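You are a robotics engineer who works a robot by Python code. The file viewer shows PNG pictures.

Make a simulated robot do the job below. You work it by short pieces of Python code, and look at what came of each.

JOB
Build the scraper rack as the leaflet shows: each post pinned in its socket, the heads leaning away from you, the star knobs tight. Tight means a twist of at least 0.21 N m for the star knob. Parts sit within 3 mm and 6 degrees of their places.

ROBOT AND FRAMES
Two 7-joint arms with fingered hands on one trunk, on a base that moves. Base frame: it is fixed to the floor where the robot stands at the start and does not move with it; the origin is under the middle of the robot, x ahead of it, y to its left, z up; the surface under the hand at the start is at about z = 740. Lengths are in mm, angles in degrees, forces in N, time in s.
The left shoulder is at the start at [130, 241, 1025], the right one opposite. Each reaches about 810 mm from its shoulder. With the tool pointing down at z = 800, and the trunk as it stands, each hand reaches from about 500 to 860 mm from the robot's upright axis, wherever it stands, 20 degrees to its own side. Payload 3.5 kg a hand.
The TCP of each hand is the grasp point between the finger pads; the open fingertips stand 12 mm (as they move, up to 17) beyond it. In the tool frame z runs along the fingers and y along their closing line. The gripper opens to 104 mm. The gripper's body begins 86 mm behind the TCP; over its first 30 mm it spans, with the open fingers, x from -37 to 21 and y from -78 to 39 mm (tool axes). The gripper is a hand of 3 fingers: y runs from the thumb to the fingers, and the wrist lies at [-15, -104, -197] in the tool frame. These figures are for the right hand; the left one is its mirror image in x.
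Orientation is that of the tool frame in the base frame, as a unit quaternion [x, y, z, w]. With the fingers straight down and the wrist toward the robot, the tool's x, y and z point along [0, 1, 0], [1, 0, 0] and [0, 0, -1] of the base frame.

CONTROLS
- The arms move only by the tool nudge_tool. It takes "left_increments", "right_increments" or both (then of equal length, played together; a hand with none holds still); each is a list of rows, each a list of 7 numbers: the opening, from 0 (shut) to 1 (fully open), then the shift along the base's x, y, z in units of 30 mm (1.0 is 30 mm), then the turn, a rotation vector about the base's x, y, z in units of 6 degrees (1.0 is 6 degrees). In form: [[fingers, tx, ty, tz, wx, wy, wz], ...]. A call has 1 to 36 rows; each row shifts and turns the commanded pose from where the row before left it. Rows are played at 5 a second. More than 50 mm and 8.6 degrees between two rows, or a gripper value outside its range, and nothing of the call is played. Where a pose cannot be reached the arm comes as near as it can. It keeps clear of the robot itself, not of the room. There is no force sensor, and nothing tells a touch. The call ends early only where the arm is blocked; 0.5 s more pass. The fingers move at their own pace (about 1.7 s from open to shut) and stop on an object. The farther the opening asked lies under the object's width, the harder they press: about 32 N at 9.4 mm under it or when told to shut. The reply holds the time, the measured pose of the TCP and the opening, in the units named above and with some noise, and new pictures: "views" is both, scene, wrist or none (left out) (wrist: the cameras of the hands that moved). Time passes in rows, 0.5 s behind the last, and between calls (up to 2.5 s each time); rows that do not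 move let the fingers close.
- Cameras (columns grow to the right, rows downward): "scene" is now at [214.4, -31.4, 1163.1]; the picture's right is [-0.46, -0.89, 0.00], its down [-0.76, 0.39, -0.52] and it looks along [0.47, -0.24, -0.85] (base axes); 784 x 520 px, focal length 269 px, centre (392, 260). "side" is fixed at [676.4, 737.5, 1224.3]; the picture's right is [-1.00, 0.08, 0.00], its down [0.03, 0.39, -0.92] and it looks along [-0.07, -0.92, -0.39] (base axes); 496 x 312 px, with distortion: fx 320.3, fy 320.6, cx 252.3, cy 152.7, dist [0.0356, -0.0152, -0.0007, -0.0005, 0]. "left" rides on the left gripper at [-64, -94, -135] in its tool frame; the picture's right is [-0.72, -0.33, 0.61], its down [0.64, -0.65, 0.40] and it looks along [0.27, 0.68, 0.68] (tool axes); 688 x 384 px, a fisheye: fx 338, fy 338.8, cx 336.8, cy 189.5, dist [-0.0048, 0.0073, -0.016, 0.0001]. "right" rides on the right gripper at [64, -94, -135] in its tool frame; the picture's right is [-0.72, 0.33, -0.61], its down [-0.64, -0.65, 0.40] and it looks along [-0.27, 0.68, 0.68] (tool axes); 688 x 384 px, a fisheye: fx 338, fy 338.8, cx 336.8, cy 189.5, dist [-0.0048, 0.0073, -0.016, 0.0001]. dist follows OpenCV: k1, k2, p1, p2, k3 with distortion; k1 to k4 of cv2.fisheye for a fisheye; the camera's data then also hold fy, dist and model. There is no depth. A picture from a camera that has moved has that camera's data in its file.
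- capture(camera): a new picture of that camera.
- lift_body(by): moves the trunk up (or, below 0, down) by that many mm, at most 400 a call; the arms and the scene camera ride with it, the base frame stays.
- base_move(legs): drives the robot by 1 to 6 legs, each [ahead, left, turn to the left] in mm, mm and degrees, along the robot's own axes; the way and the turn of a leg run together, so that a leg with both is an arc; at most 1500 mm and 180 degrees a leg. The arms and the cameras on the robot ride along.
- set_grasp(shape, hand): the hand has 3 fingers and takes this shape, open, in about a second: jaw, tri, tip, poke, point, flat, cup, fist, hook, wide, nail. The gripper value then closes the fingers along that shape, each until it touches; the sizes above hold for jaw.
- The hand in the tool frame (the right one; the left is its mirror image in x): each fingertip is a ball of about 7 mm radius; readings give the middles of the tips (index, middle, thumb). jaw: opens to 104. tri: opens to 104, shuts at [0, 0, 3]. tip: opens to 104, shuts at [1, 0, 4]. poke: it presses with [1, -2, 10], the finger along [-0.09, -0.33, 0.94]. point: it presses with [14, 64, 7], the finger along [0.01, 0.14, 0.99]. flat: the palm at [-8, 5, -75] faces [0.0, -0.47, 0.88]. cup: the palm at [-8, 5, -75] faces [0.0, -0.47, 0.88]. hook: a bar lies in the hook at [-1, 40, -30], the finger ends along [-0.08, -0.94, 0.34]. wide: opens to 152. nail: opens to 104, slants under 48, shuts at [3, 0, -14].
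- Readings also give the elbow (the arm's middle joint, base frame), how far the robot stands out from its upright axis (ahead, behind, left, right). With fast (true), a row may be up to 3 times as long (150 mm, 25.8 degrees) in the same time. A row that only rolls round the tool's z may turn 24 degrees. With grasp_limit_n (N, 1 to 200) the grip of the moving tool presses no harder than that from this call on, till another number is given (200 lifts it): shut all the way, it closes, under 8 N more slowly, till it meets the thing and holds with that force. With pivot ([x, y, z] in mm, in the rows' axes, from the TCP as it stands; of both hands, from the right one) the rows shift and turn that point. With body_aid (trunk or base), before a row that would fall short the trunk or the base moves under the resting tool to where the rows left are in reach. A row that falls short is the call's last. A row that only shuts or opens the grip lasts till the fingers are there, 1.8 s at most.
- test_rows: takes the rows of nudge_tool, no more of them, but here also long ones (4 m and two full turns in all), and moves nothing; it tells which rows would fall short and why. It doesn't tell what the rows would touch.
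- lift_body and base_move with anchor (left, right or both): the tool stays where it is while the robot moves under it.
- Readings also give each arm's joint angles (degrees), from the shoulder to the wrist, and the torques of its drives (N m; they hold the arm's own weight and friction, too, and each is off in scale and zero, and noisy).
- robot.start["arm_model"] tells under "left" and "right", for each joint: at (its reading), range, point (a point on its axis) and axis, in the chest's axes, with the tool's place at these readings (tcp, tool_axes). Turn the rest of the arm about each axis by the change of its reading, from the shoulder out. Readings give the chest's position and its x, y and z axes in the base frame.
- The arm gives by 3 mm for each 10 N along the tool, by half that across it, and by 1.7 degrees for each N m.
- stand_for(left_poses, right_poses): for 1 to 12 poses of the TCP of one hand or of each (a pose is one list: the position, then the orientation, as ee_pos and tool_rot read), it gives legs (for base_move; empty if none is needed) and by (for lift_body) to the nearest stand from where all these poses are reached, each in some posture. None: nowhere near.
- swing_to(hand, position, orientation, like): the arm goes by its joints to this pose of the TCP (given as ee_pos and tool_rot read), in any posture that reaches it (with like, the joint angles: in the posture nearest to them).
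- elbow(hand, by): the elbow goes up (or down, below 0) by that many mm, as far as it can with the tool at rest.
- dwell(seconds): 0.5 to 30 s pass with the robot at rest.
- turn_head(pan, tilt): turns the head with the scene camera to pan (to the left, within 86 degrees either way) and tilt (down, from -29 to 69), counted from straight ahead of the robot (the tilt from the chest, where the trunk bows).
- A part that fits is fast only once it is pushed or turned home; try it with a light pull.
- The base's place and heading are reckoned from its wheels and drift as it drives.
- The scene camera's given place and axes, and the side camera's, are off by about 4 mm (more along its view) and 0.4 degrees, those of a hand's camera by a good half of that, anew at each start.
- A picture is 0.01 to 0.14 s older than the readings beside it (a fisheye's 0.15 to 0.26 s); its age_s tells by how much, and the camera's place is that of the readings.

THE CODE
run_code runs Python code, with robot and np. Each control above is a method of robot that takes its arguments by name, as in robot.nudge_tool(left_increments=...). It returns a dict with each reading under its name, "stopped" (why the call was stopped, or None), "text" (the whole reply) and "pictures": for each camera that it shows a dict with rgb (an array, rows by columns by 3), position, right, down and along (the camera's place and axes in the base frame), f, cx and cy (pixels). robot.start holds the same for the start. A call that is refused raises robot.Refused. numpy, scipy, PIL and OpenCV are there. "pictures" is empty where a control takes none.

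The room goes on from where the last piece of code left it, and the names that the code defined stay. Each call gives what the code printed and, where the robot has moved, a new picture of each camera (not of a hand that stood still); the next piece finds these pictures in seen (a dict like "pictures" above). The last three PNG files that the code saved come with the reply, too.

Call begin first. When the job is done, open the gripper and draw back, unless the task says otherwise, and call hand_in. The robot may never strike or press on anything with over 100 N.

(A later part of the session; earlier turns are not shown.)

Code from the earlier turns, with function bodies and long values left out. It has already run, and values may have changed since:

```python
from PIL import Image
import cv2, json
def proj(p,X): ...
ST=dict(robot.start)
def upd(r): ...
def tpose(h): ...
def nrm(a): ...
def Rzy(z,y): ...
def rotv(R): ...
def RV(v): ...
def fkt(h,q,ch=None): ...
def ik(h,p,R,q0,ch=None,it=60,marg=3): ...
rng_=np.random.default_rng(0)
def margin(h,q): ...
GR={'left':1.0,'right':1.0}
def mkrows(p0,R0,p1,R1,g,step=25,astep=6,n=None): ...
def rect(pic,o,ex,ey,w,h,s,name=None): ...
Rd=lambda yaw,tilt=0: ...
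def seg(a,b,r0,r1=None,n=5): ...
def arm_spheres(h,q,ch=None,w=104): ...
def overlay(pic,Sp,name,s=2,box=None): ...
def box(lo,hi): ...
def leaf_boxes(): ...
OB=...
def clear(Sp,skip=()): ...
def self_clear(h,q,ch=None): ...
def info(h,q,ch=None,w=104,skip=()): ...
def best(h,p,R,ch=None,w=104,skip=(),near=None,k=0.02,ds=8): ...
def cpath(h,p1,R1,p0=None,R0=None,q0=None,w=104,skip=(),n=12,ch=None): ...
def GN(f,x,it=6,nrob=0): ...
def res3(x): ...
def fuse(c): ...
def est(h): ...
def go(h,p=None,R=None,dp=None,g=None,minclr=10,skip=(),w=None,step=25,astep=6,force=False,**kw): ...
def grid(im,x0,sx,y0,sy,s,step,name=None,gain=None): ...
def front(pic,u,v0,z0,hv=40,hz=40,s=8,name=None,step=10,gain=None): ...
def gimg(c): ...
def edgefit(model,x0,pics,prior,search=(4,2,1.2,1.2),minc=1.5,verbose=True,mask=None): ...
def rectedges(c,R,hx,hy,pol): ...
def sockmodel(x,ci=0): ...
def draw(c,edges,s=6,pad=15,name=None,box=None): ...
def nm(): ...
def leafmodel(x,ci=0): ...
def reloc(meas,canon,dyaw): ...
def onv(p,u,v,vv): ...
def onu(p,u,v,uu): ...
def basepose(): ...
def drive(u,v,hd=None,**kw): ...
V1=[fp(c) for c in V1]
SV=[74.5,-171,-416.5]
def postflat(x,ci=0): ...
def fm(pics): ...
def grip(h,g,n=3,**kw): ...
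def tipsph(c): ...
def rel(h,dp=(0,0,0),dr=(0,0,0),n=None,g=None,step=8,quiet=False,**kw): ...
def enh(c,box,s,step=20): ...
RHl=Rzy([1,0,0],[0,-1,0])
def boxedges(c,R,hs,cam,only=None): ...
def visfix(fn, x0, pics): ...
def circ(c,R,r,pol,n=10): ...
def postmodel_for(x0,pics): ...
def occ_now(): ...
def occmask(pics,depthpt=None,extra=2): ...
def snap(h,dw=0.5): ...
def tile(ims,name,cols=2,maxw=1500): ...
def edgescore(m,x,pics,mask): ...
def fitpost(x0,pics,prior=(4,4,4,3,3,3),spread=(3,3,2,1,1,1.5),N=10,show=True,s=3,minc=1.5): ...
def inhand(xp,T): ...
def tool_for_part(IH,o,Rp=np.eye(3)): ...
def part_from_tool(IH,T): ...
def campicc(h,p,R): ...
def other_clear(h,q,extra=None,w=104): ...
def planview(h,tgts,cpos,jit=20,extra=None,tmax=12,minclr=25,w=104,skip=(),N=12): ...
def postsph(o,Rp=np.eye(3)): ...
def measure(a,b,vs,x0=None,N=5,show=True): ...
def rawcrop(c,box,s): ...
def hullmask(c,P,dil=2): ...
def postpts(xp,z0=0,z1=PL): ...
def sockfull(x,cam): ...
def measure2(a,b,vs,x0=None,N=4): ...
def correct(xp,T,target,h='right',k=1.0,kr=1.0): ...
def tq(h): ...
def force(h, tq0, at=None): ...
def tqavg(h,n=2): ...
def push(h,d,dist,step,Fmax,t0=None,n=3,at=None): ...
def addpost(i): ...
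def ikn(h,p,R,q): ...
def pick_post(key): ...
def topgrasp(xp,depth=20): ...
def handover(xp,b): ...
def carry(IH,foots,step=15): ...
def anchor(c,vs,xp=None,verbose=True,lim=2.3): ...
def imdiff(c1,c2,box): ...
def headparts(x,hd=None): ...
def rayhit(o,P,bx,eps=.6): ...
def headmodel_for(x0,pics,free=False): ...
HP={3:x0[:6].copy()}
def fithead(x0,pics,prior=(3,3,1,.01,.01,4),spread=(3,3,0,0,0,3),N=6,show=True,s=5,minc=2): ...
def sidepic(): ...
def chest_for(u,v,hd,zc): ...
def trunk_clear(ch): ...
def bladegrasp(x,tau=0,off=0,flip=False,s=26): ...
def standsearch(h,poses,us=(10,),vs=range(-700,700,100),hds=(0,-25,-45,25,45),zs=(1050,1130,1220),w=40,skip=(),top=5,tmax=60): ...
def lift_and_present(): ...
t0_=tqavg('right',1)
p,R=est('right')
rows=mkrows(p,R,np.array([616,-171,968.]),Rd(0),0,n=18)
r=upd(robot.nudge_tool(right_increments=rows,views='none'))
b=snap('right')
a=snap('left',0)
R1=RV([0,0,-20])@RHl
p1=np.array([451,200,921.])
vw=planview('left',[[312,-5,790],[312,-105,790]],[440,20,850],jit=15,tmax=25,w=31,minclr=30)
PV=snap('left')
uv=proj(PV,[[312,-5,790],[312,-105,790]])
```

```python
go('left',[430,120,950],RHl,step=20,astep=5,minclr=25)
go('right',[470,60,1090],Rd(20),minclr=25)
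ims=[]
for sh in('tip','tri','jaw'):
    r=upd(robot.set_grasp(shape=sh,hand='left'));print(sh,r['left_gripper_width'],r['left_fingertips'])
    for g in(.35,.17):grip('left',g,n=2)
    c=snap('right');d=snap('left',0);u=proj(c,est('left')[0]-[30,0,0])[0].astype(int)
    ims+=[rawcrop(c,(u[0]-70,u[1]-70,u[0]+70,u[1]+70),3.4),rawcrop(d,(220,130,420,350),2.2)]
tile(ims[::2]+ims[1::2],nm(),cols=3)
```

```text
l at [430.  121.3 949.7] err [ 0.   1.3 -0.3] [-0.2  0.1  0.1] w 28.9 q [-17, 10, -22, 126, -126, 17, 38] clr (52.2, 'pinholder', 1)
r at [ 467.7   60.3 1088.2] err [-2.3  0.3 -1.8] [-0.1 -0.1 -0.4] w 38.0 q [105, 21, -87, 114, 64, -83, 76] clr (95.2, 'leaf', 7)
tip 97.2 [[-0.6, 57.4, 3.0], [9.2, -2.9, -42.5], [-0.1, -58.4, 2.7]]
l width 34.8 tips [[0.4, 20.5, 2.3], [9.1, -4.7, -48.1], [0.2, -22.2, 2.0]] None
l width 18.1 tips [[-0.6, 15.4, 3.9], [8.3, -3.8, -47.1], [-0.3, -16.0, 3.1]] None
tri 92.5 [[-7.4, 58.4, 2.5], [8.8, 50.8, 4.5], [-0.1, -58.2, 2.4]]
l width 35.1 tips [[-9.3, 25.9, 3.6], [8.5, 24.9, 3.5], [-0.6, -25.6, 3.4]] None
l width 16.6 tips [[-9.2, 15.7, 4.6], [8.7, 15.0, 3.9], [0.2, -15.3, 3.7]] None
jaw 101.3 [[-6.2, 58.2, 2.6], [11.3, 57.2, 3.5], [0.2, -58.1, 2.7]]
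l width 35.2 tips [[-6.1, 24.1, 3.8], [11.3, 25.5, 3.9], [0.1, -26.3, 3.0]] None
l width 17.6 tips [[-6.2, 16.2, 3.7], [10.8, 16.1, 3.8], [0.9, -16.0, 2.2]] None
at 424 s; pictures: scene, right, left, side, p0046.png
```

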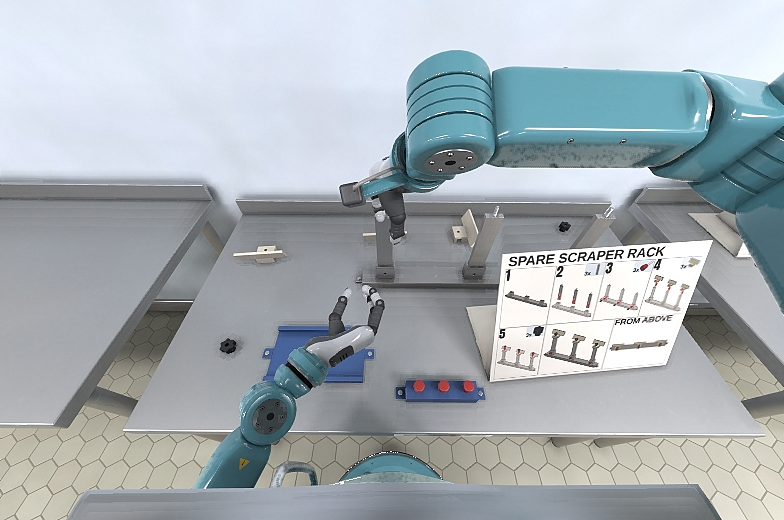

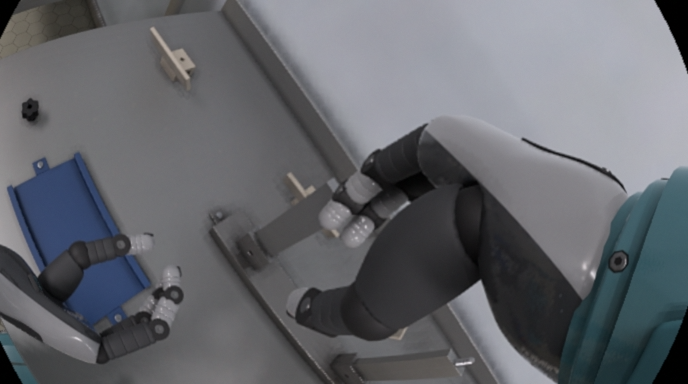

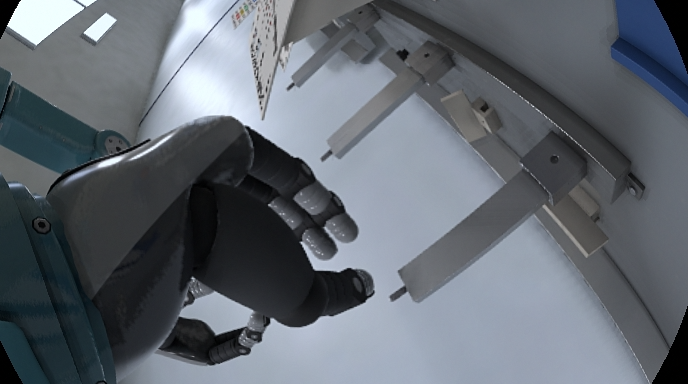

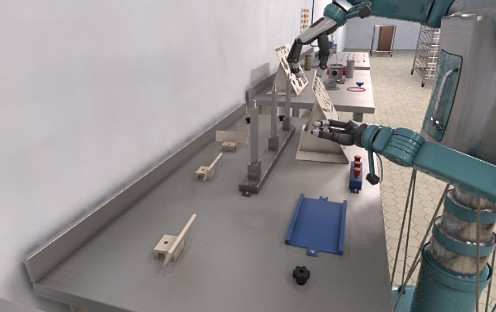

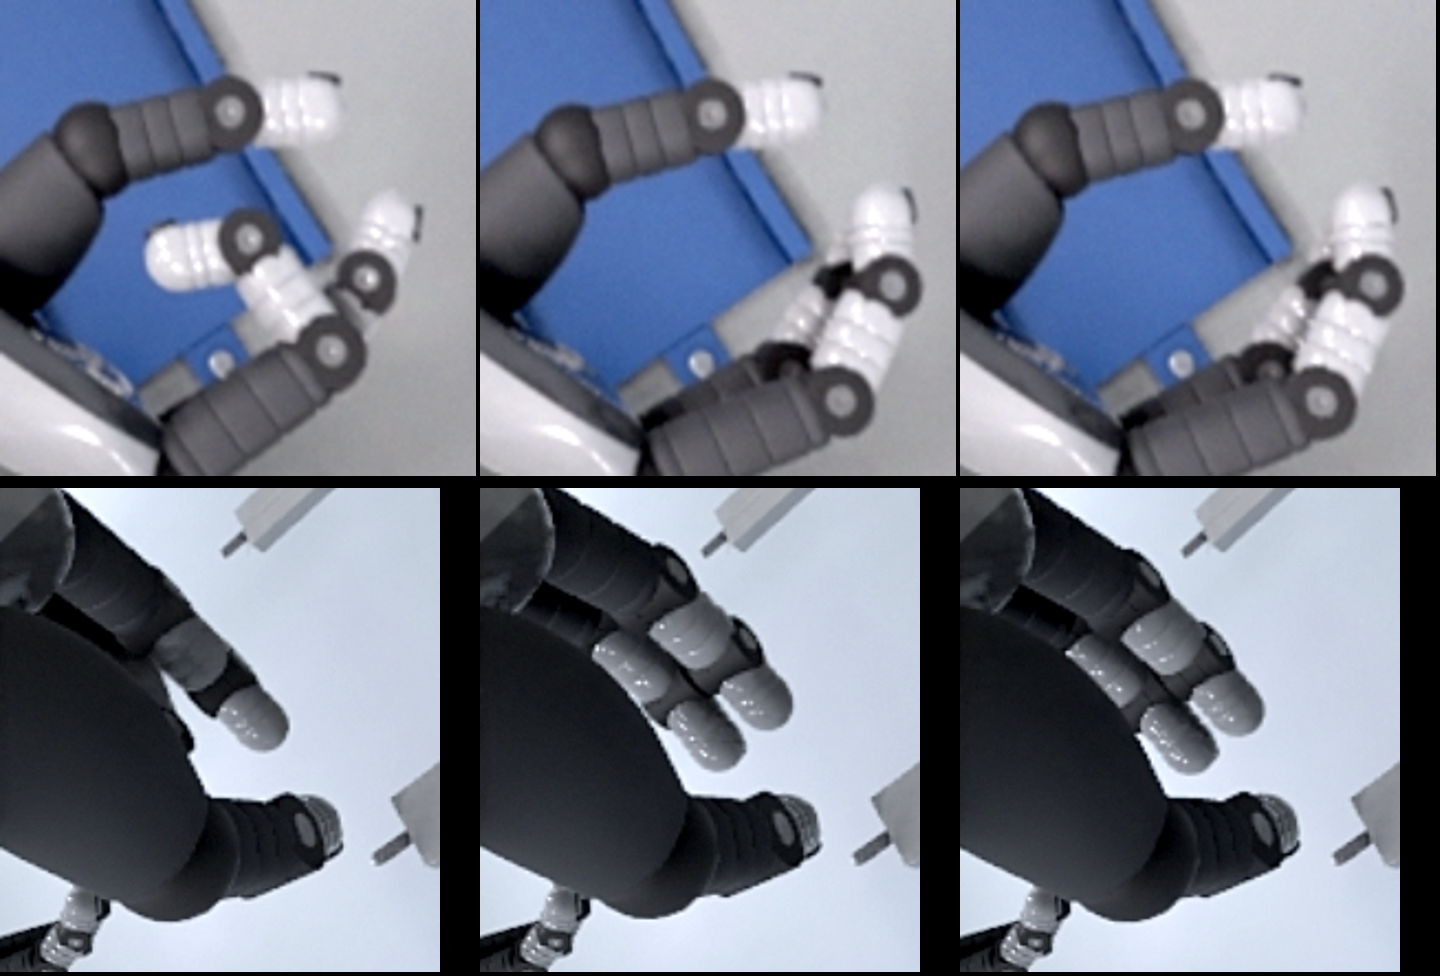

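```python
def hand_spheres(h,w=104):
    hw=w/2+7;k=w/104
    S_=[]
    for x in(6,-11):
        kn=[x,40+26*k,-25-12*k]
        S_+=seg([x,hw,3],kn,8,10.5,4)+seg(kn,[x,32,-72],11,13,3)
    tk=[0,-33-10*k,-38]
    S_+=seg([0,-hw,2],tk,8,12,4)+seg(tk,[-3,-25,-90],14,20,3)
    S_+=seg([-8,10,-88],[-12,-40,-115],27,30,3)
    S_+=seg([-15,-60,-138],[-15,-104,-197],35,46,3)
    S_+=[[68,-100,-141,24],[35,-85,-150,16]]
    S_=np.array(S_)
    if h=='left':S_[:,0]*=-1
    return S_
def pinR(h,A,z):
    A=nrm(A);z=nrm(z);y=nrm(np.cross(z,A));R=Rzy(z,y)
    if (R[:,0]@A)*(1 if h=='left' else -1)<0:R=Rzy(z,-y)
    return R
def insR(h,beta,gam):
    s=1 if h=='right' else -1;b,g=np.radians([beta,gam])
    return pinR(h,[1,0,0],[np.cos(b),np.sin(b)*s*np.sin(g),-np.sin(b)*np.cos(g)])
def pickR(h,beta,az):
    b,a=np.radians([beta,az]);return pinR(h,[0,0,-1],[np.sin(b)*np.cos(a),np.sin(b)*np.sin(a),-np.cos(b)])
def hclear(h,p,R,w=18,skip=(),i0=0):
    H=hand_spheres(h,w)[i0:];H[:,:3]=H[:,:3]@R.T+p;return clear(H,skip)
OB['rack']=box([585,-468,740],[645,126,766.6])
OB.update(leaf_boxes())
for k in list(OB):
    if k.startswith('gus'):del OB[k]
for j,(u0,v0) in enumerate(((522,-229),(546,-478))):
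    for i in range(14):
        z0=745+i*14.5;ub=u0-(z0-745)*.293;uf=u0-178+(z0-745)*.58
        OB[f'gus{j}_{i}']=box([uf,v0-3-(ub-uf)*.1,z0],[ub,v0+3,z0+14.5])
for h,i in(('right',3),('left',2),('left',1)):
    print(h,i)
    for beta in(70,80,90,100):
        row=[]
        for gam in(0,15,30,45):
            R=insR(h,beta,gam);row.append([hclear(h,np.array([u,SV[i-1],789])-3.3*R[:,2],R,skip=('rack',))[:2] for u in(552,585)])
        print(beta,row)
```

```text
right 3
70 [[(-40.1, 'leaf'), (-29.5, 'leaf')], [(-45.0, 'leaf'), (-16.5, 'leaf')], [(-16.5, 'leaf'), (-2.2, 'sock3')], [(-18.3, 'gus1_6'), (-2.2, 'sock3')]]
80 [[(-31.6, 'leaf'), (-7.9, 'leaf')], [(-23.6, 'leaf'), (-2.8, 'sock3')], [(-6.7, 'leaf'), (-2.8, 'sock3')], [(-4.2, 'gus1_4'), (-2.8, 'sock3')]]
90 [[(-22.7, 'leaf'), (-15.5, 'post3')], [(-10.0, 'leaf'), (-12.0, 'post3')], [(6.8, 'gus1_3'), (-4.3, 'post3')], [(2.1, 'gus1_2'), (-3.8, 'sock3')]]
100 [[(-5.0, 'leaf'), (-33.5, 'post3')], [(5.3, 'post3'), (-27.7, 'post3')], [(8.8, 'post3'), (-13.9, 'post3')], [(8.8, 'gus1_2'), (-9.0, 'post3')]]
left 2
70 [[(20.3, 'gus0_3'), (-2.2, 'sock2')], [(26.3, 'gus0_4'), (-2.2, 'sock2')], [(30.8, 'sock2'), (-2.2, 'sock2')], [(30.6, 'table'), (-2.2, 'sock2')]]
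80 [[(25.4, 'gus0_3'), (-2.8, 'sock2')], [(30.2, 'sock2'), (-2.8, 'sock2')], [(30.2, 'sock2'), (-2.8, 'sock2')], [(30.2, 'sock2'), (-2.8, 'sock2')]]
90 [[(17.5, 'post2'), (-15.5, 'post2')], [(21.0, 'post2'), (-12.0, 'post2')], [(8.1, 'post1'), (-9.8, 'post1')], [(-3.7, 'post1'), (-32.9, 'post1')]]
100 [[(-0.5, 'post2'), (-33.5, 'post2')], [(5.3, 'post2'), (-27.7, 'post2')], [(-7.4, 'post1'), (-13.9, 'post2')], [(-30.3, 'post1'), (-27.0, 'post1')]]
left 1
70 [[(30.8, 'sock1'), (-2.2, 'sock1')], [(30.8, 'sock1'), (-2.2, 'sock1')], [(30.8, 'sock1'), (-2.2, 'sock1')], [(21.7, 'cradle'), (-2.2, 'sock1')]]
80 [[(30.2, 'sock1'), (-2.8, 'sock1')], [(30.2, 'sock1'), (-2.8, 'sock1')], [(30.2, 'sock1'), (-2.8, 'sock1')], [(30.2, 'sock1'), (-2.8, 'sock1')]]
90 [[(17.5, 'post1'), (-15.5, 'post1')], [(21.0, 'post1'), (-12.0, 'post1')], [(23.9, 'post1'), (-4.3, 'post1')], [(29.2, 'sock1'), (-3.8, 'sock1')]]
100 [[(-0.5, 'post1'), (-33.5, 'post1')], [(5.3, 'post1'), (-27.7, 'post1')], [(8.8, 'post1'), (-13.9, 'post1')], [(20.2, 'post1'), (-9.0, 'post1')]]
at 424 s; pictures: none, as the robot has not moved
```

```python
r=upd(robot.set_grasp(shape='tip',hand='left'));grip('left',.17,n=2)
go('right',[440,60,1090],Rd(20,-25),minclr=25)
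c1=snap('right');pl1=est('left')
# roll the left hand so that the right camera sees it along the closing line
Rr_=RV([-70,0,0])@RHl;print(cpath('left',[430,120,950],Rr_,w=18))
Rr2=RV([70,0,0])@RHl;print(cpath('left',[430,120,950],Rr2,w=18))
def toolview(c,T,plane,off=0,s=4):
    p,R=T
    if plane=='yz':im=rect(c,p+R@[off,90,-260],R[:,2],-R[:,1],290,260,s);return grid(im,-260,1,90,-1,s,20)
    else:im=rect(c,p+R@[90,off,-260],R[:,2],-R[:,0],290,190,s);return grid(im,-260,1,90,-1,s,20)
Image.fromarray(toolview(c1,pl1,'yz')).save(nm())
```

```text
l width 17.4 tips [[-0.4, 15.2, 4.5], [9.3, -3.6, -47.5], [-0.1, -16.9, 3.2]] None
r at [ 441.7   59.6 1090.2] err [ 1.7 -0.4  0.2] [ 0.5 -0.   0.4] w 38.0 q [104, 14, -83, 95, 88, -92, 62] clr (127.7, 'stud1', 8)
{'q': array([   8.62,   24.94,  -61.88,   98.74, -124.88,  -63.75,  104.08]), 'clr': (39.4, 'pinholder', 27), 'm': 20, 'err': np.float64(0.1), 'self': 7}
{'q': array([ -26.27,  -22.  ,  -11.36,  133.71, -163.  ,   49.18,  -17.23]), 'clr': (122.3, 'cradle', 27), 'm': 1, 'err': np.float64(53.0), 'self': -59}
at 429 s; pictures: scene, right, side, p0047.png
```

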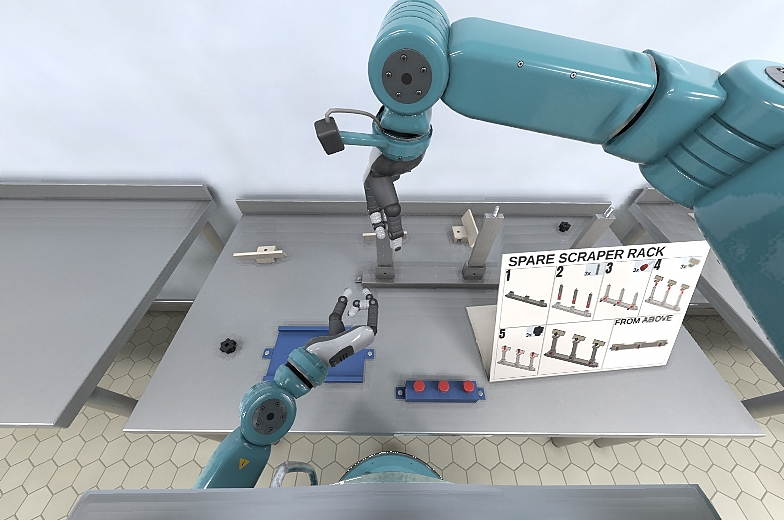

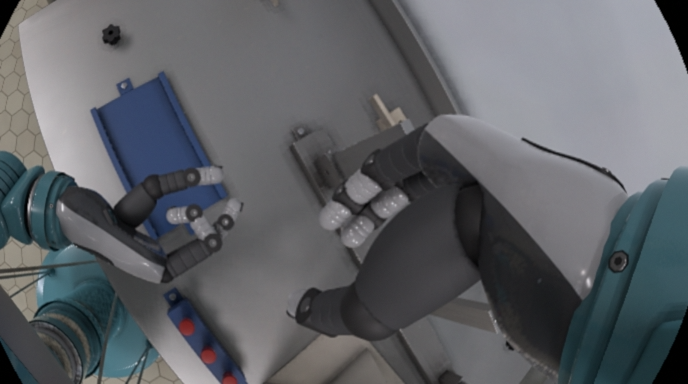

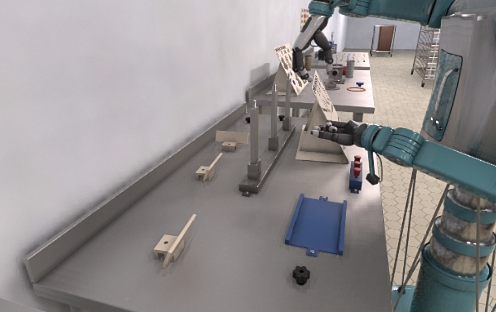

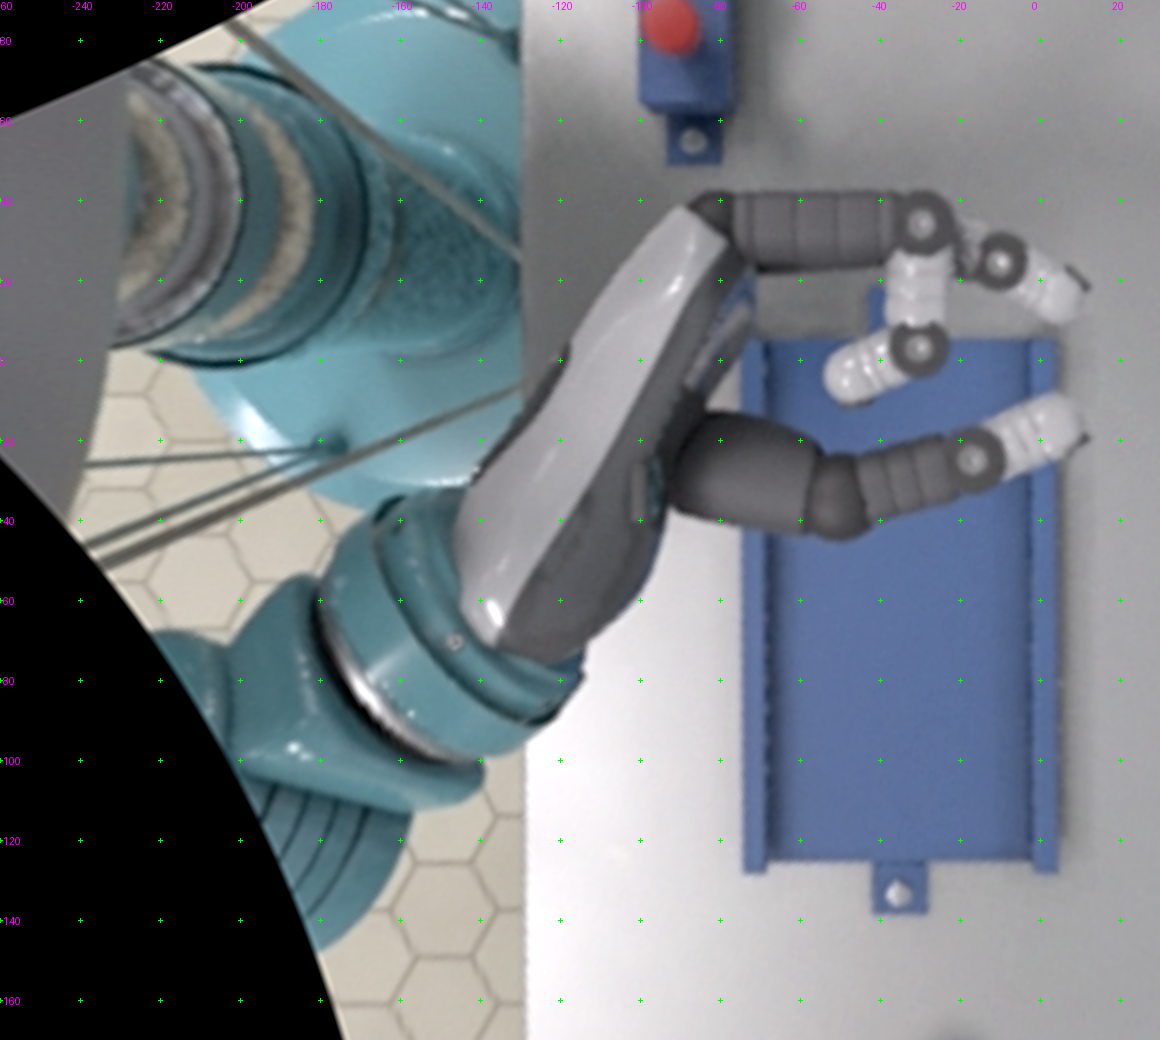

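```python
go('left',[450,130,955],RV([-80,0,0])@RHl,w=18,minclr=25,astep=5)
c2=snap('right');pl2=est('left');print((c2['position']-pl2[0])@pl2[1],(c1['position']-pl1[0])@pl1[1])
Image.fromarray(toolview(c2,pl2,'xz',off=25)).save(nm());Image.fromarray(toolview(c2,pl2,'xz',off=-70)).save(nm())
```

```text
l at [449.3 130.3 955.1] err [-0.7  0.3  0.1] [ 0.3 -0.2 -0. ] w 17.2 q [11, 22, -61, 95, -123, -68, 113] clr (39.0, 'pinholder', 27)
[ 33.53 295.45 -54.57] [302.39  12.67 -37.6 ]
at 433 s; pictures: scene, left, side, p0048.png, p0049.png
```

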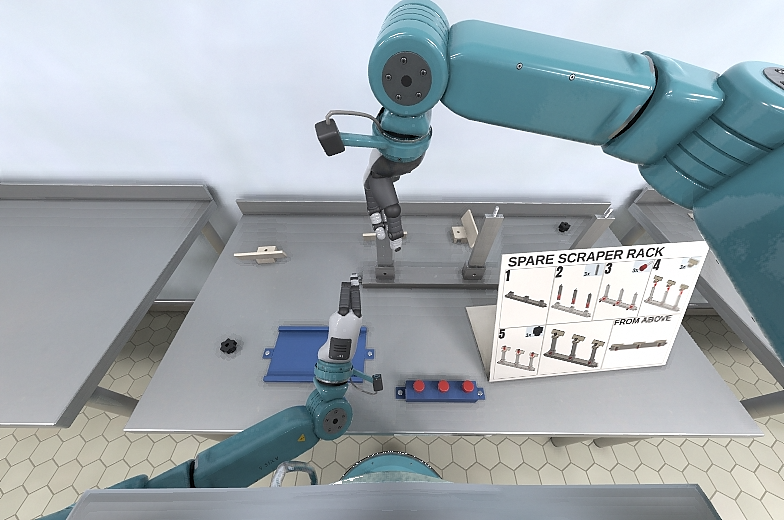

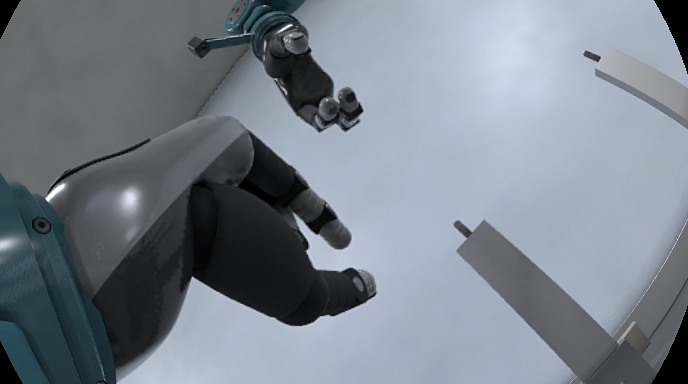

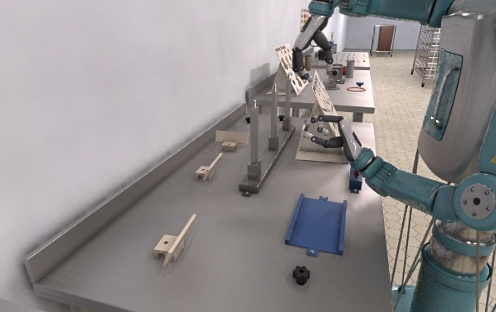

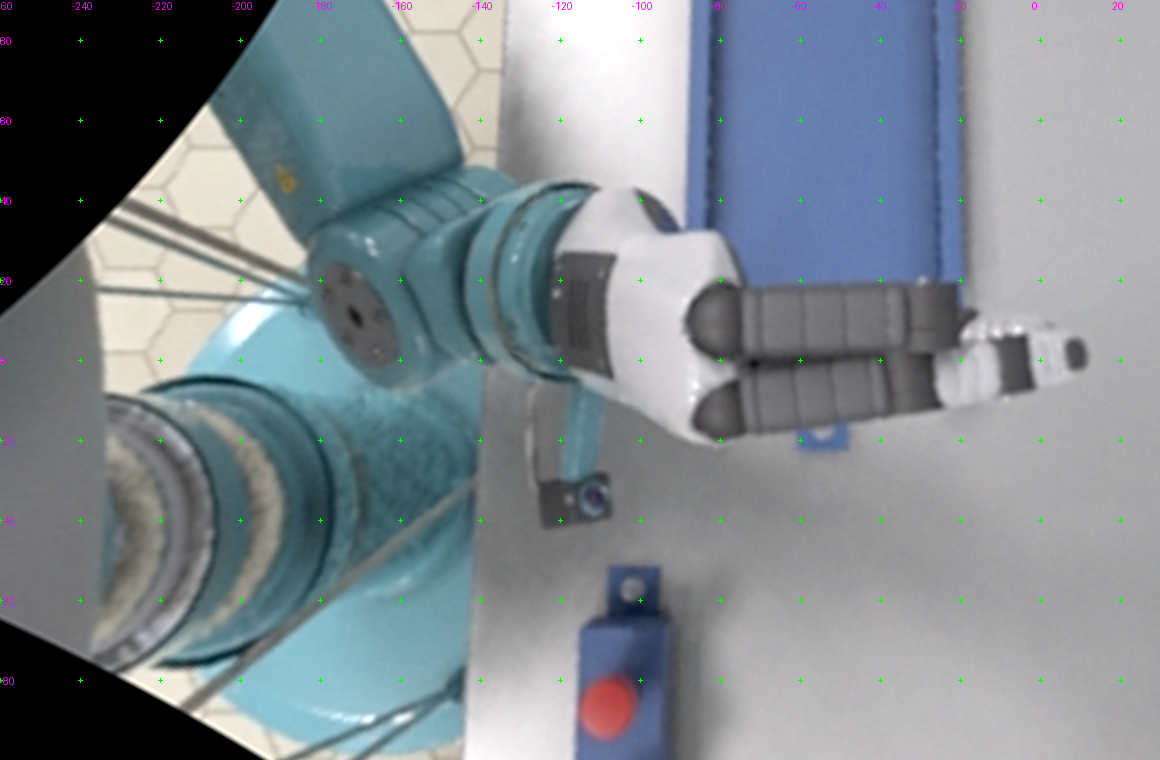

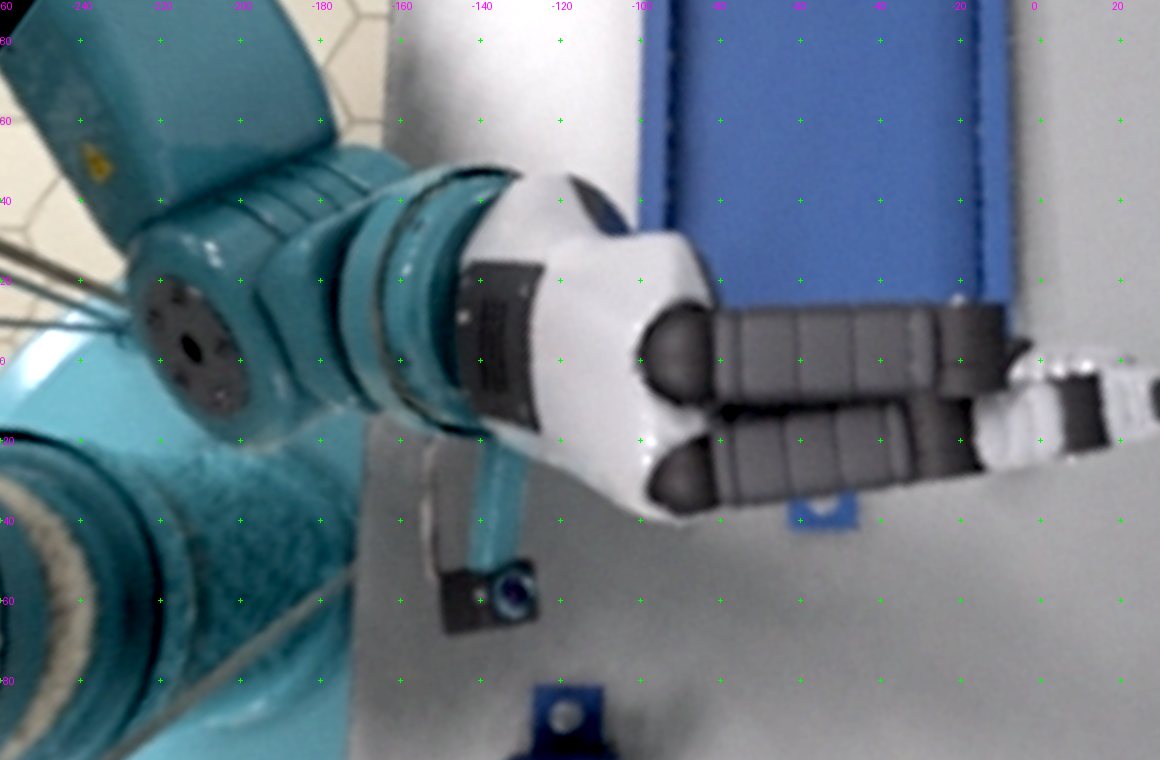

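```python
def tip_spheres(h,w=18):
    hw=w/2+7;e=(w-18)/2
    S_=seg([0,hw,4],[-2,24+e*.8,-9],7.3,8,2)+seg([-4,30+e*.6,-22],[-11,33,-80],8.8,10,5)
    S_+=seg([11,33,-80],[10,33,-29],10,9.5,4)+[[9,18,-30,8],[9,4,-30,8],[9,-4,-47,7.5]]
    S_+=seg([0,-hw,3],[-1,-25-e*.8,-17],7.5,8.5,3)+seg([-2,-29-e*.6,-33],[-6,-26,-78],10,16,4)
    for x0,x1,y,z,r in((-10,20,22,-90,14),(-5,22,-5,-100,16),(-2,28,-30,-115,20),(3,27,-52,-122,22)):S_+=seg([x0,y,z],[x1,y,z],r,r,3)
    ax=np.array([0,.6,.8]);e1=np.array([1.,0,0]);e2=np.cross(ax,e1)
    for d in(55,75):
        for t in np.arange(0,6.28,.785):S_.append([*(np.array([15,-104,-197])+ax*d+21*(np.cos(t)*e1+np.sin(t)*e2)),15])
    S_+=[[-65,-99,-141,17],[-45,-88,-143,8],[-28,-80,-145,8],[-45,-100,-160,8]]
    S_=np.array(S_,float)
    if h=='right':S_[:,0]*=-1
    return S_
_hs0,_as0=hand_spheres,arm_spheres
def fine_spheres(h,q,ch=None,w=18):
    p,R,Ps,As=fkt(h,q,ch);H=tip_spheres(h,w);H[:,:3]=H[:,:3]@R.T+p
    e1=As[6];e2=np.cross(As[5],e1);Wj=[[*(Ps[5]+As[5]*d+20*(np.cos(t)*e1+np.sin(t)*e2)),17] for d in(-24,0,24) for t in np.arange(0,6.28,.785)]
    Wj+=[[*(Ps[5]+e1*30+As[5]*d),24] for d in(-16,16)]
    fa=nrm(Ps[3]-Ps[5])
    return np.vstack([H,Wj,seg(Ps[5]+fa*45,Ps[3],41,54,9),seg(Ps[1],Ps[3],62,56,7)])
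NT=len(tip_spheres('left'));print(NT)
ims=[]
qL=ST['left_joint angles'];Sp=fine_spheres('left',qL);n1=nm();overlay(c2,Sp,n1,4,(0,120,270,330));n2=nm();overlay(snap('scene',0),Sp,n2,4,(180,260,420,500))
def hfine(h,p,R,skip=()):
    H=tip_spheres(h);H[:,:3]=H[:,:3]@R.T+p;H=np.vstack([H,[*(p+R@[15 if h=='left' else -15,-104,-197]),44]]);return clear(H,skip)
for h,i in(('right',3),('left',3)):
    print(h,i)
    for beta in(80,85,90,95):
        row=[]
        for gam in(10,20,30,40):
            R=insR(h,beta,gam);row.append([hfine(h,np.array([u,SV[i-1],789])-3.3*R[:,2],R,skip=('rack',))[:2] for u in(552,580)])
        print(beta,row)
```

```text
53
right 3
80 [[(-21.7, 'leaf'), (2.4, 'leaf')], [(-9.2, 'leaf'), (10.5, 'post3')], [(-4.5, 'gus1_6'), (10.5, 'sock3')], [(-8.7, 'gus1_5'), (10.0, 'sock3')]]
85 [[(-12.7, 'leaf'), (-0.6, 'post3')], [(-2.7, 'leaf'), (2.2, 'post3')], [(2.4, 'gus1_6'), (4.2, 'post3')], [(-1.7, 'gus1_5'), (7.0, 'sock3')]]
90 [[(-5.2, 'leaf'), (-9.4, 'post3')], [(4.8, 'leaf'), (-6.0, 'post3')], [(8.7, 'gus1_5'), (-3.0, 'post3')], [(5.0, 'gus1_4'), (4.0, 'sock3')]]
95 [[(3.2, 'leaf'), (-14.1, 'post3')], [(13.3, 'leaf'), (-14.1, 'post3')], [(13.7, 'gus1_4'), (-7.5, 'post3')], [(9.6, 'gus1_3'), (1.1, 'sock3')]]
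left 3
80 [[(0.8, 'leaf'), (8.5, 'post3')], [(13.6, 'leaf'), (10.5, 'post3')], [(5.7, 'gus0_8'), (7.0, 'gus0_6')], [(-8.7, 'gus0_6'), (-3.9, 'gus0_5')]]
85 [[(7.4, 'leaf'), (-0.6, 'post3')], [(20.5, 'leaf'), (2.2, 'post3')], [(3.8, 'gus0_7'), (2.4, 'post2')], [(-8.6, 'gus0_5'), (-9.2, 'post2')]]
90 [[(15.1, 'leaf'), (-9.4, 'post3')], [(18.9, 'gus0_9'), (-6.0, 'post3')], [(1.0, 'gus0_7'), (-6.4, 'post2')], [(-11.3, 'gus0_6'), (-22.5, 'post2')]]
95 [[(9.2, 'post3'), (-14.1, 'post3')], [(13.9, 'post3'), (-14.1, 'post3')], [(-0.7, 'post2'), (-7.7, 'post2')], [(-14.1, 'post2'), (-25.6, 'post2')]]
at 433 s; pictures: p0050.png, p0051.png
```

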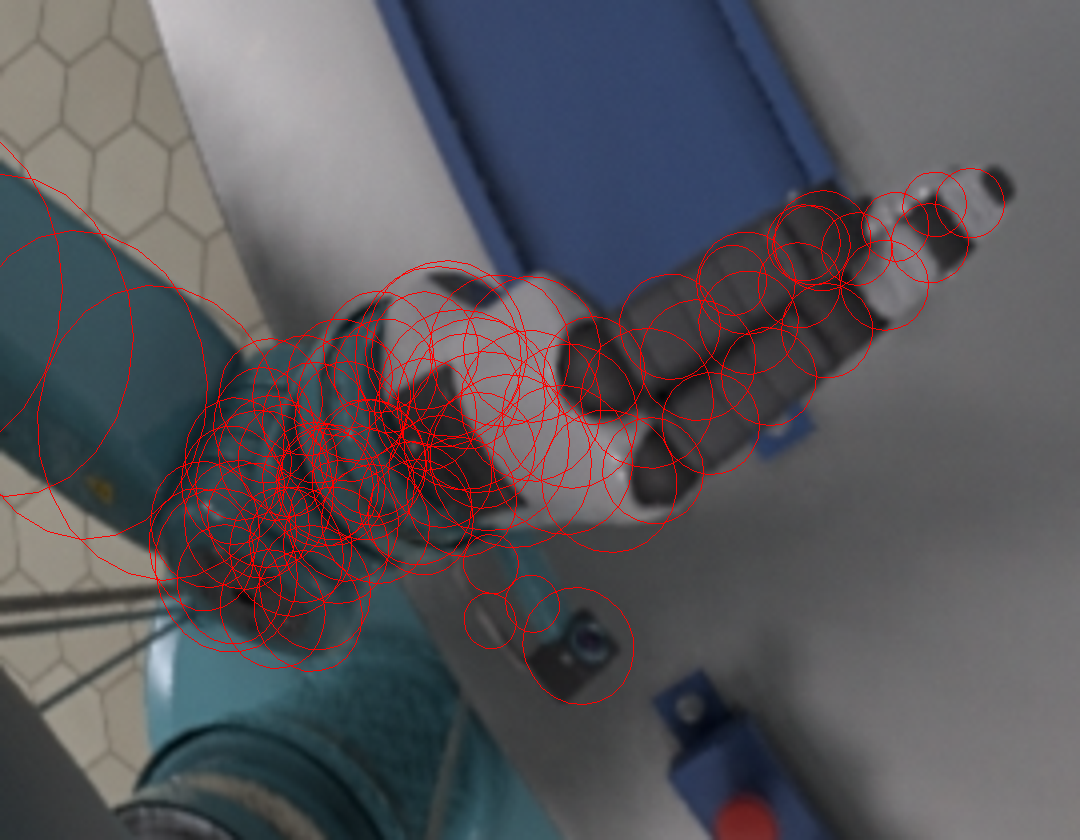

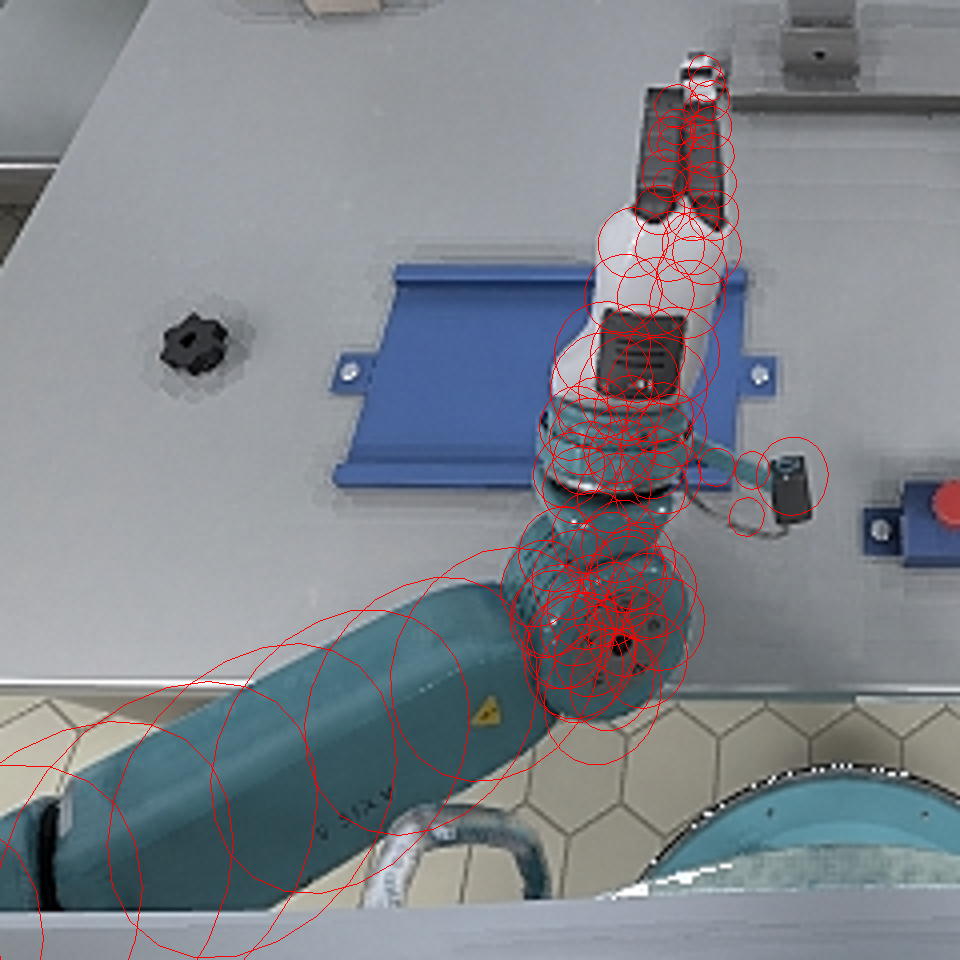

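```python
PD=dict(rh=8.8,rf=10.6,h1=16.5,h2=20.5,rs=4.0,L=36.)
def redpic(c):
    q=dict(c);f=c['rgb'].astype(np.float32);r=(f[...,0]-f[...,1:].mean(2))/(f.sum(2)/3+15)*60
    q['g']=cv2.GaussianBlur(np.clip(r,-5,28),(0,0),.6);return q
def axisof(x,A0):
    A0=nrm(A0);e1=nrm(np.cross(A0,[0.01,1,0.02]) if abs(A0[1])<.9 else np.cross(A0,[0,0,1]));e2=np.cross(A0,e1)
    return nrm(A0+np.tan(np.radians(x[3]))*e1+np.tan(np.radians(x[4]))*e2)
def cylsil(o,A,r,s0,s1,cam,pol):
    d=cam-o;d=d-A*(d@A);D=np.linalg.norm(d);d/=D;e=np.cross(A,d);ca=r/D;sa=np.sqrt(1-ca*ca)
    return [(o+A*s0+r*(ca*d+s*sa*e),o+A*s1+r*(ca*d+s*sa*e),pol,o+A*(s0+s1)/2) for s in(1,-1)],d,e
def arc(o,d,e,r,a0,a1,n,pol,ins):
    t=np.radians(np.linspace(a0,a1,n+1));r=r*(1+1/np.cos((t[1]-t[0])/2))/2;P=[o+r*(np.cos(a)*d+np.sin(a)*e) for a in t]
    return [(P[i],P[i+1],pol,ins) for i in range(n)]
def pinmodel_for(x0,A0,pics,shaft=True,free=False):
    def m(x,ci):
        c=pics[ci//2];cam=c['position'];o=np.array(x[:3]);A=axisof(x,A0);L=x[5] if free else PD['L']
        back=(cam-x0[:3])@axisof(x0,A0)<-10
        if ci%2==1:
            if not shaft:return []
            E,d,e=cylsil(o,A,PD['rs'],3,L-3,cam,0)
            return E+(arc(o+A*L,d,e,PD['rs']*.8,-60,60,2,0,o) if (cam-x0[:3])@axisof(x0,A0)<L else arc(o+A*L,d,e,PD['rs']*.8,120,240,2,0,o))
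        mid=o-A*10
        E,d,e=cylsil(o,A,PD['rh'],-13,-1,cam,1);E+=cylsil(o,A,PD['rf'],-PD['h2']+.7,-PD['h1']-.7,cam,1)[0]
        if back:E+=arc(o-A*PD['h2'],d,e,PD['rf']-.4,105,255,5,1,mid)+arc(o,d,e,PD['rh']-.4,-75,75,5,1,mid)
        else:E+=arc(o-A*PD['h2'],d,e,PD['rf']-.4,-75,75,5,1,mid)
        return E
    return m
def fitpin(x0,A0,pics,prior=(3,3,3,6,6),shaft=True,N=5,spread=(1,1,1,2,2),show=True,s=7,mask=None,free=False):
    x0=np.array(x0,float);pp=[q for c in pics for q in(redpic(c),c)];om=mask or occmask(pics,extra=0);mk=lambda ci,u:om(ci//2,u)
    m=pinmodel_for(x0,A0,pics,shaft,free);bs=[]
    for k in range(N):
        xs=x0.copy();xs[:5]+=0 if k==0 else rng_.normal(size=5)*spread
        try:x=edgefit(m,xs,pp,prior,search=(5,3,1.5),minc=2,mask=mk,verbose=False)
        except Exception as e:continue
        bs.append((edgescore(m,x,pp,mk),x))
    bs.sort(key=lambda t:-t[0]);print([int(t[0]) for t in bs])
    x=edgefit(m,bs[0][1],pp,prior,search=(1.5,1.2),minc=2,mask=mk)
    if show:
        ims=[]
        for i,c in enumerate(pics):
            E=m(x,2*i)+m(x,2*i+1);D_=np.linalg.norm(c['position']-x[:3]);ims.append(draw(c,E,s=min(14,s*D_/130),pad=int(3000/D_)))
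        tile(ims,nm(),cols=2 if len(ims)<5 else 3)
    return x,axisof(x,A0)
PP={}
for k,v in dict(A=-1,B=-51,C=-100).items():
    PP[k]=fitpin([312,v,779,0,0],[0,0,-1],[PV,V1[5],V1[1],c1] if k!='C' else [PV,V1[1],c1],prior=(3,3,3,1,1),shaft=False,show=k=='B',N=3)[0]
```

```text
[489, 488, 481]
fit [309.97  -1.02 778.11   0.51  -0.51] sd [0.14 0.06 0.06 0.43 0.36] n 71 med 0.17
[486, 485, 481]
fit [309.63 -51.74 778.11   0.92  -0.01] sd [0.14 0.09 0.07 0.43 0.41] n 68 med 0.27
[335, 334, 333]
fit [ 309.09 -102.69  778.04    1.01   -0.41] sd [0.17 0.16 0.09 0.47 0.46] n 43 med 0.23
at 433 s; pictures: p0052.png
```

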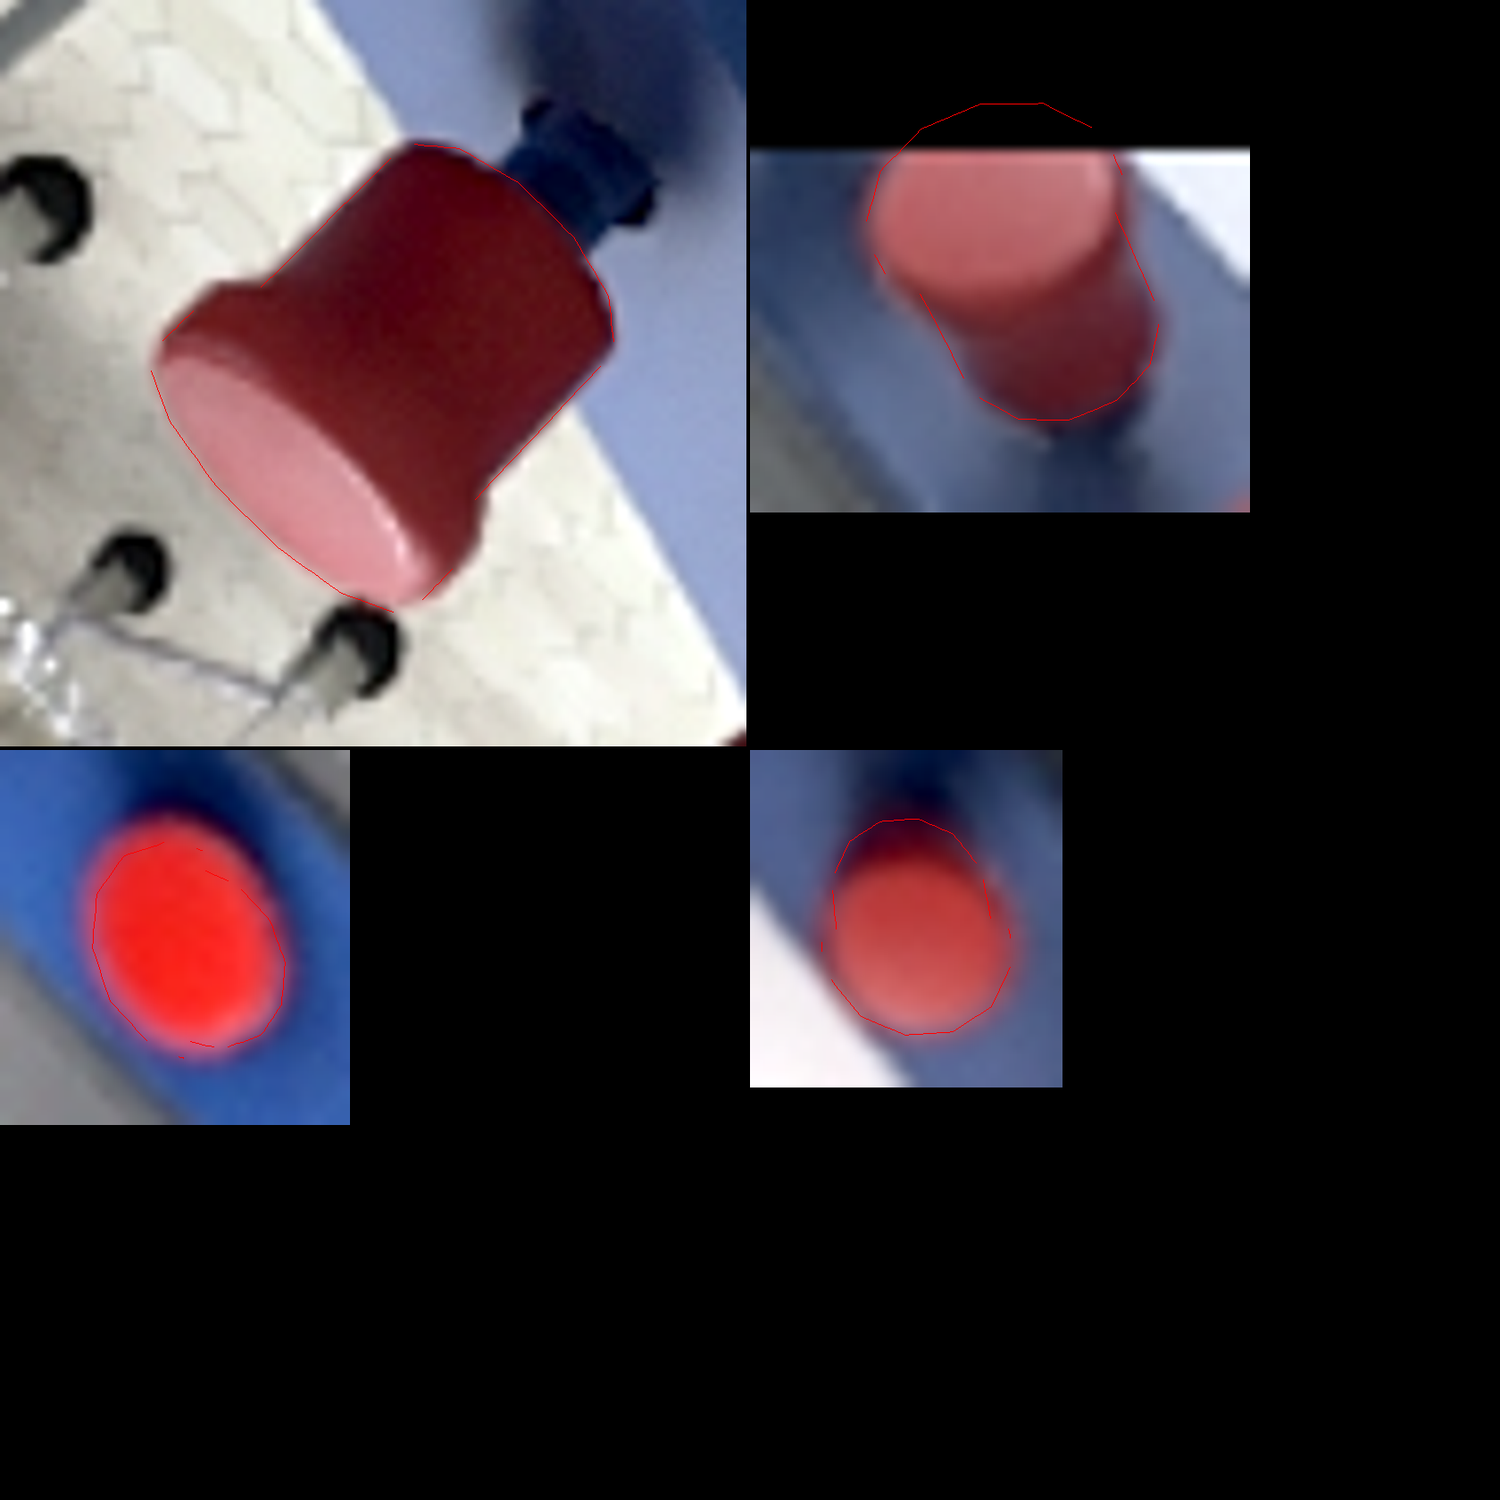

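```python
FINE={'left':True,'right':False}
def sph(h,q,ch=None,w=104): return fine_spheres(h,q,ch,w) if FINE[h] else arm_spheres(h,q,ch,w)
def cpath(h,p1,R1,p0=None,R0=None,q0=None,w=104,skip=(),n=12,ch=None):
    if p0 is None:p0,R0=tpose(h)
    q=np.array(ST[h+'_joint angles']) if q0 is None else q0
    wv=rotv(R1@R0.T);bestc=(1e9,);mm=1e9;sm=1e9;err=0
    for t in np.linspace(0,1,n+1)[1:]:
        q,e=ik(h,p0+(np.array(p1)-p0)*t,RV(wv*t)@R0,q,ch,marg=1)
        c=clear(sph(h,q,ch,w),skip);bestc=min(bestc,c,key=lambda x:x[0]);mm=min(mm,margin(h,q));err=max(err,e);sm=min(sm,self_clear(h,q,ch))
    return dict(q=q.round(1),clr=bestc,m=round(mm),err=round(float(err),1),self=round(sm))
def occ_now(): return np.vstack([sph(h,ST[h+'_joint angles'],w=ST[h+'_gripper_width']) for h in('left','right')])
def chain(h,poses,q0,ch=None,w=18,skip=(),p0=None):
    p0,R0=fkt(h,q0,ch)[:2] if p0 is None else p0;q=np.array(q0,float)
    for p,R in poses:
        c=cpath(h,p,R,p0,R0,q,w,skip,ch=ch);print('  ',np.round(p),c);q=c['q'];p0,R0=np.array(p,float),R
    return q
OB['pinholder']=box([290,-127,740],[330,24,770.6]);OB['cradle']=box([331,120,740],[458,340,757])
for k in PP:OB['pin'+k]=box([PP[k][0]-10.6,PP[k][1]-10.6,770],[PP[k][0]+10.6,PP[k][1]+10.6,799])
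OB['knob1']=box([385,422,740],[421,458,766])
for k in HP:
    for j,bx in enumerate(headparts(HP[k])):OB[f'head{k}_{j}']=bx
def pintool(o,A,R,s=8): return np.array(o,float)-nrm(A)*s-3.4*R[:,2]
u0,v0,a0=basepose();ch=chest_for(u0,v0,a0,1130);print(trunk_clear(ch))
for k,az in(('A',-100),('A',-115),('B',-100),('B',-115)):
    R=pickR('left',70,az);p=pintool(PP[k][:3],[0,0,-1],R);q=best('left',p,R,ch,w=35,skip=('pin'+k,'pinholder'))
    print(k,az,info('left',q,ch,35),clear(fine_spheres('left',q,ch,35),('pin'+k,'pinA')))
for i in(1,2):
    for gam in(15,30):
        R=insR('left',70,gam);p=pintool([560,SV[i-1],789],[1,0,0],R);q=best('left',p,R,ch,w=18)
        print(i,gam,info('left',q,ch,18),q is not None and clear(fine_spheres('left',q,ch,18)))
```

```text
106.1
A -100 q=[34, 42, -87, 123, -42, -24, 149] m=21 hand=(-0.6, 'pinholder', 7) arm=(55.6, 'table', 14) self=27 el=[199. 478. 902.] (8.7, 'pinholder', 0)
A -115 q=[1, 22, -35, 117, 70, -43, 15] m=27 hand=(-1.4, 'pinholder', 7) arm=(45.1, 'cradle', 14) self=44 el=[ 77. 392. 840.] (8.1, 'pinholder', 0)
B -100 q=[59, 28, -115, 119, 132, 44, -9] m=25 hand=(-2.7, 'pinA', 19) arm=(55.6, 'table', 14) self=26 el=[304. 415. 928.] (8.5, 'pinholder', 0)
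B -115 q=[23, 29, -64, 114, -128, 21, -133] m=30 hand=(-7.7, 'pinA', 18) arm=(45.4, 'cradle', 14) self=51 el=[172. 418. 856.] (8.4, 'pinholder', 0)
1 15 q=[36, 9, -24, 95, 57, -72, -66] m=32 hand=(30.1, 'rack', 7) arm=(65.6, 'table', 6) self=74 el=[255. 335. 864.] (30.6, 'rack', 14)
1 30 q=[34, 16, -26, 91, 79, -58, -77] m=39 hand=(29.0, 'rack', 14) arm=(66.1, 'table', 6) self=97 el=[242. 369. 864.] (28.9, 'rack', 14)
2 15 q=[76, -8, -87, 60, 67, -28, -28] m=15 hand=(26.2, 'gus0_4', 4) arm=(86.4, 'leaf', 14) self=68 el=[373. 226. 996.] (30.5, 'rack', 14)
2 30 q=[63, -4, -74, 62, 82, -20, -55] m=19 hand=(29.0, 'rack', 14) arm=(71.8, 'post1', 14) self=62 el=[346. 248. 944.] (28.8, 'rack', 14)
at 433 s; pictures: none, as the robot has not moved
```

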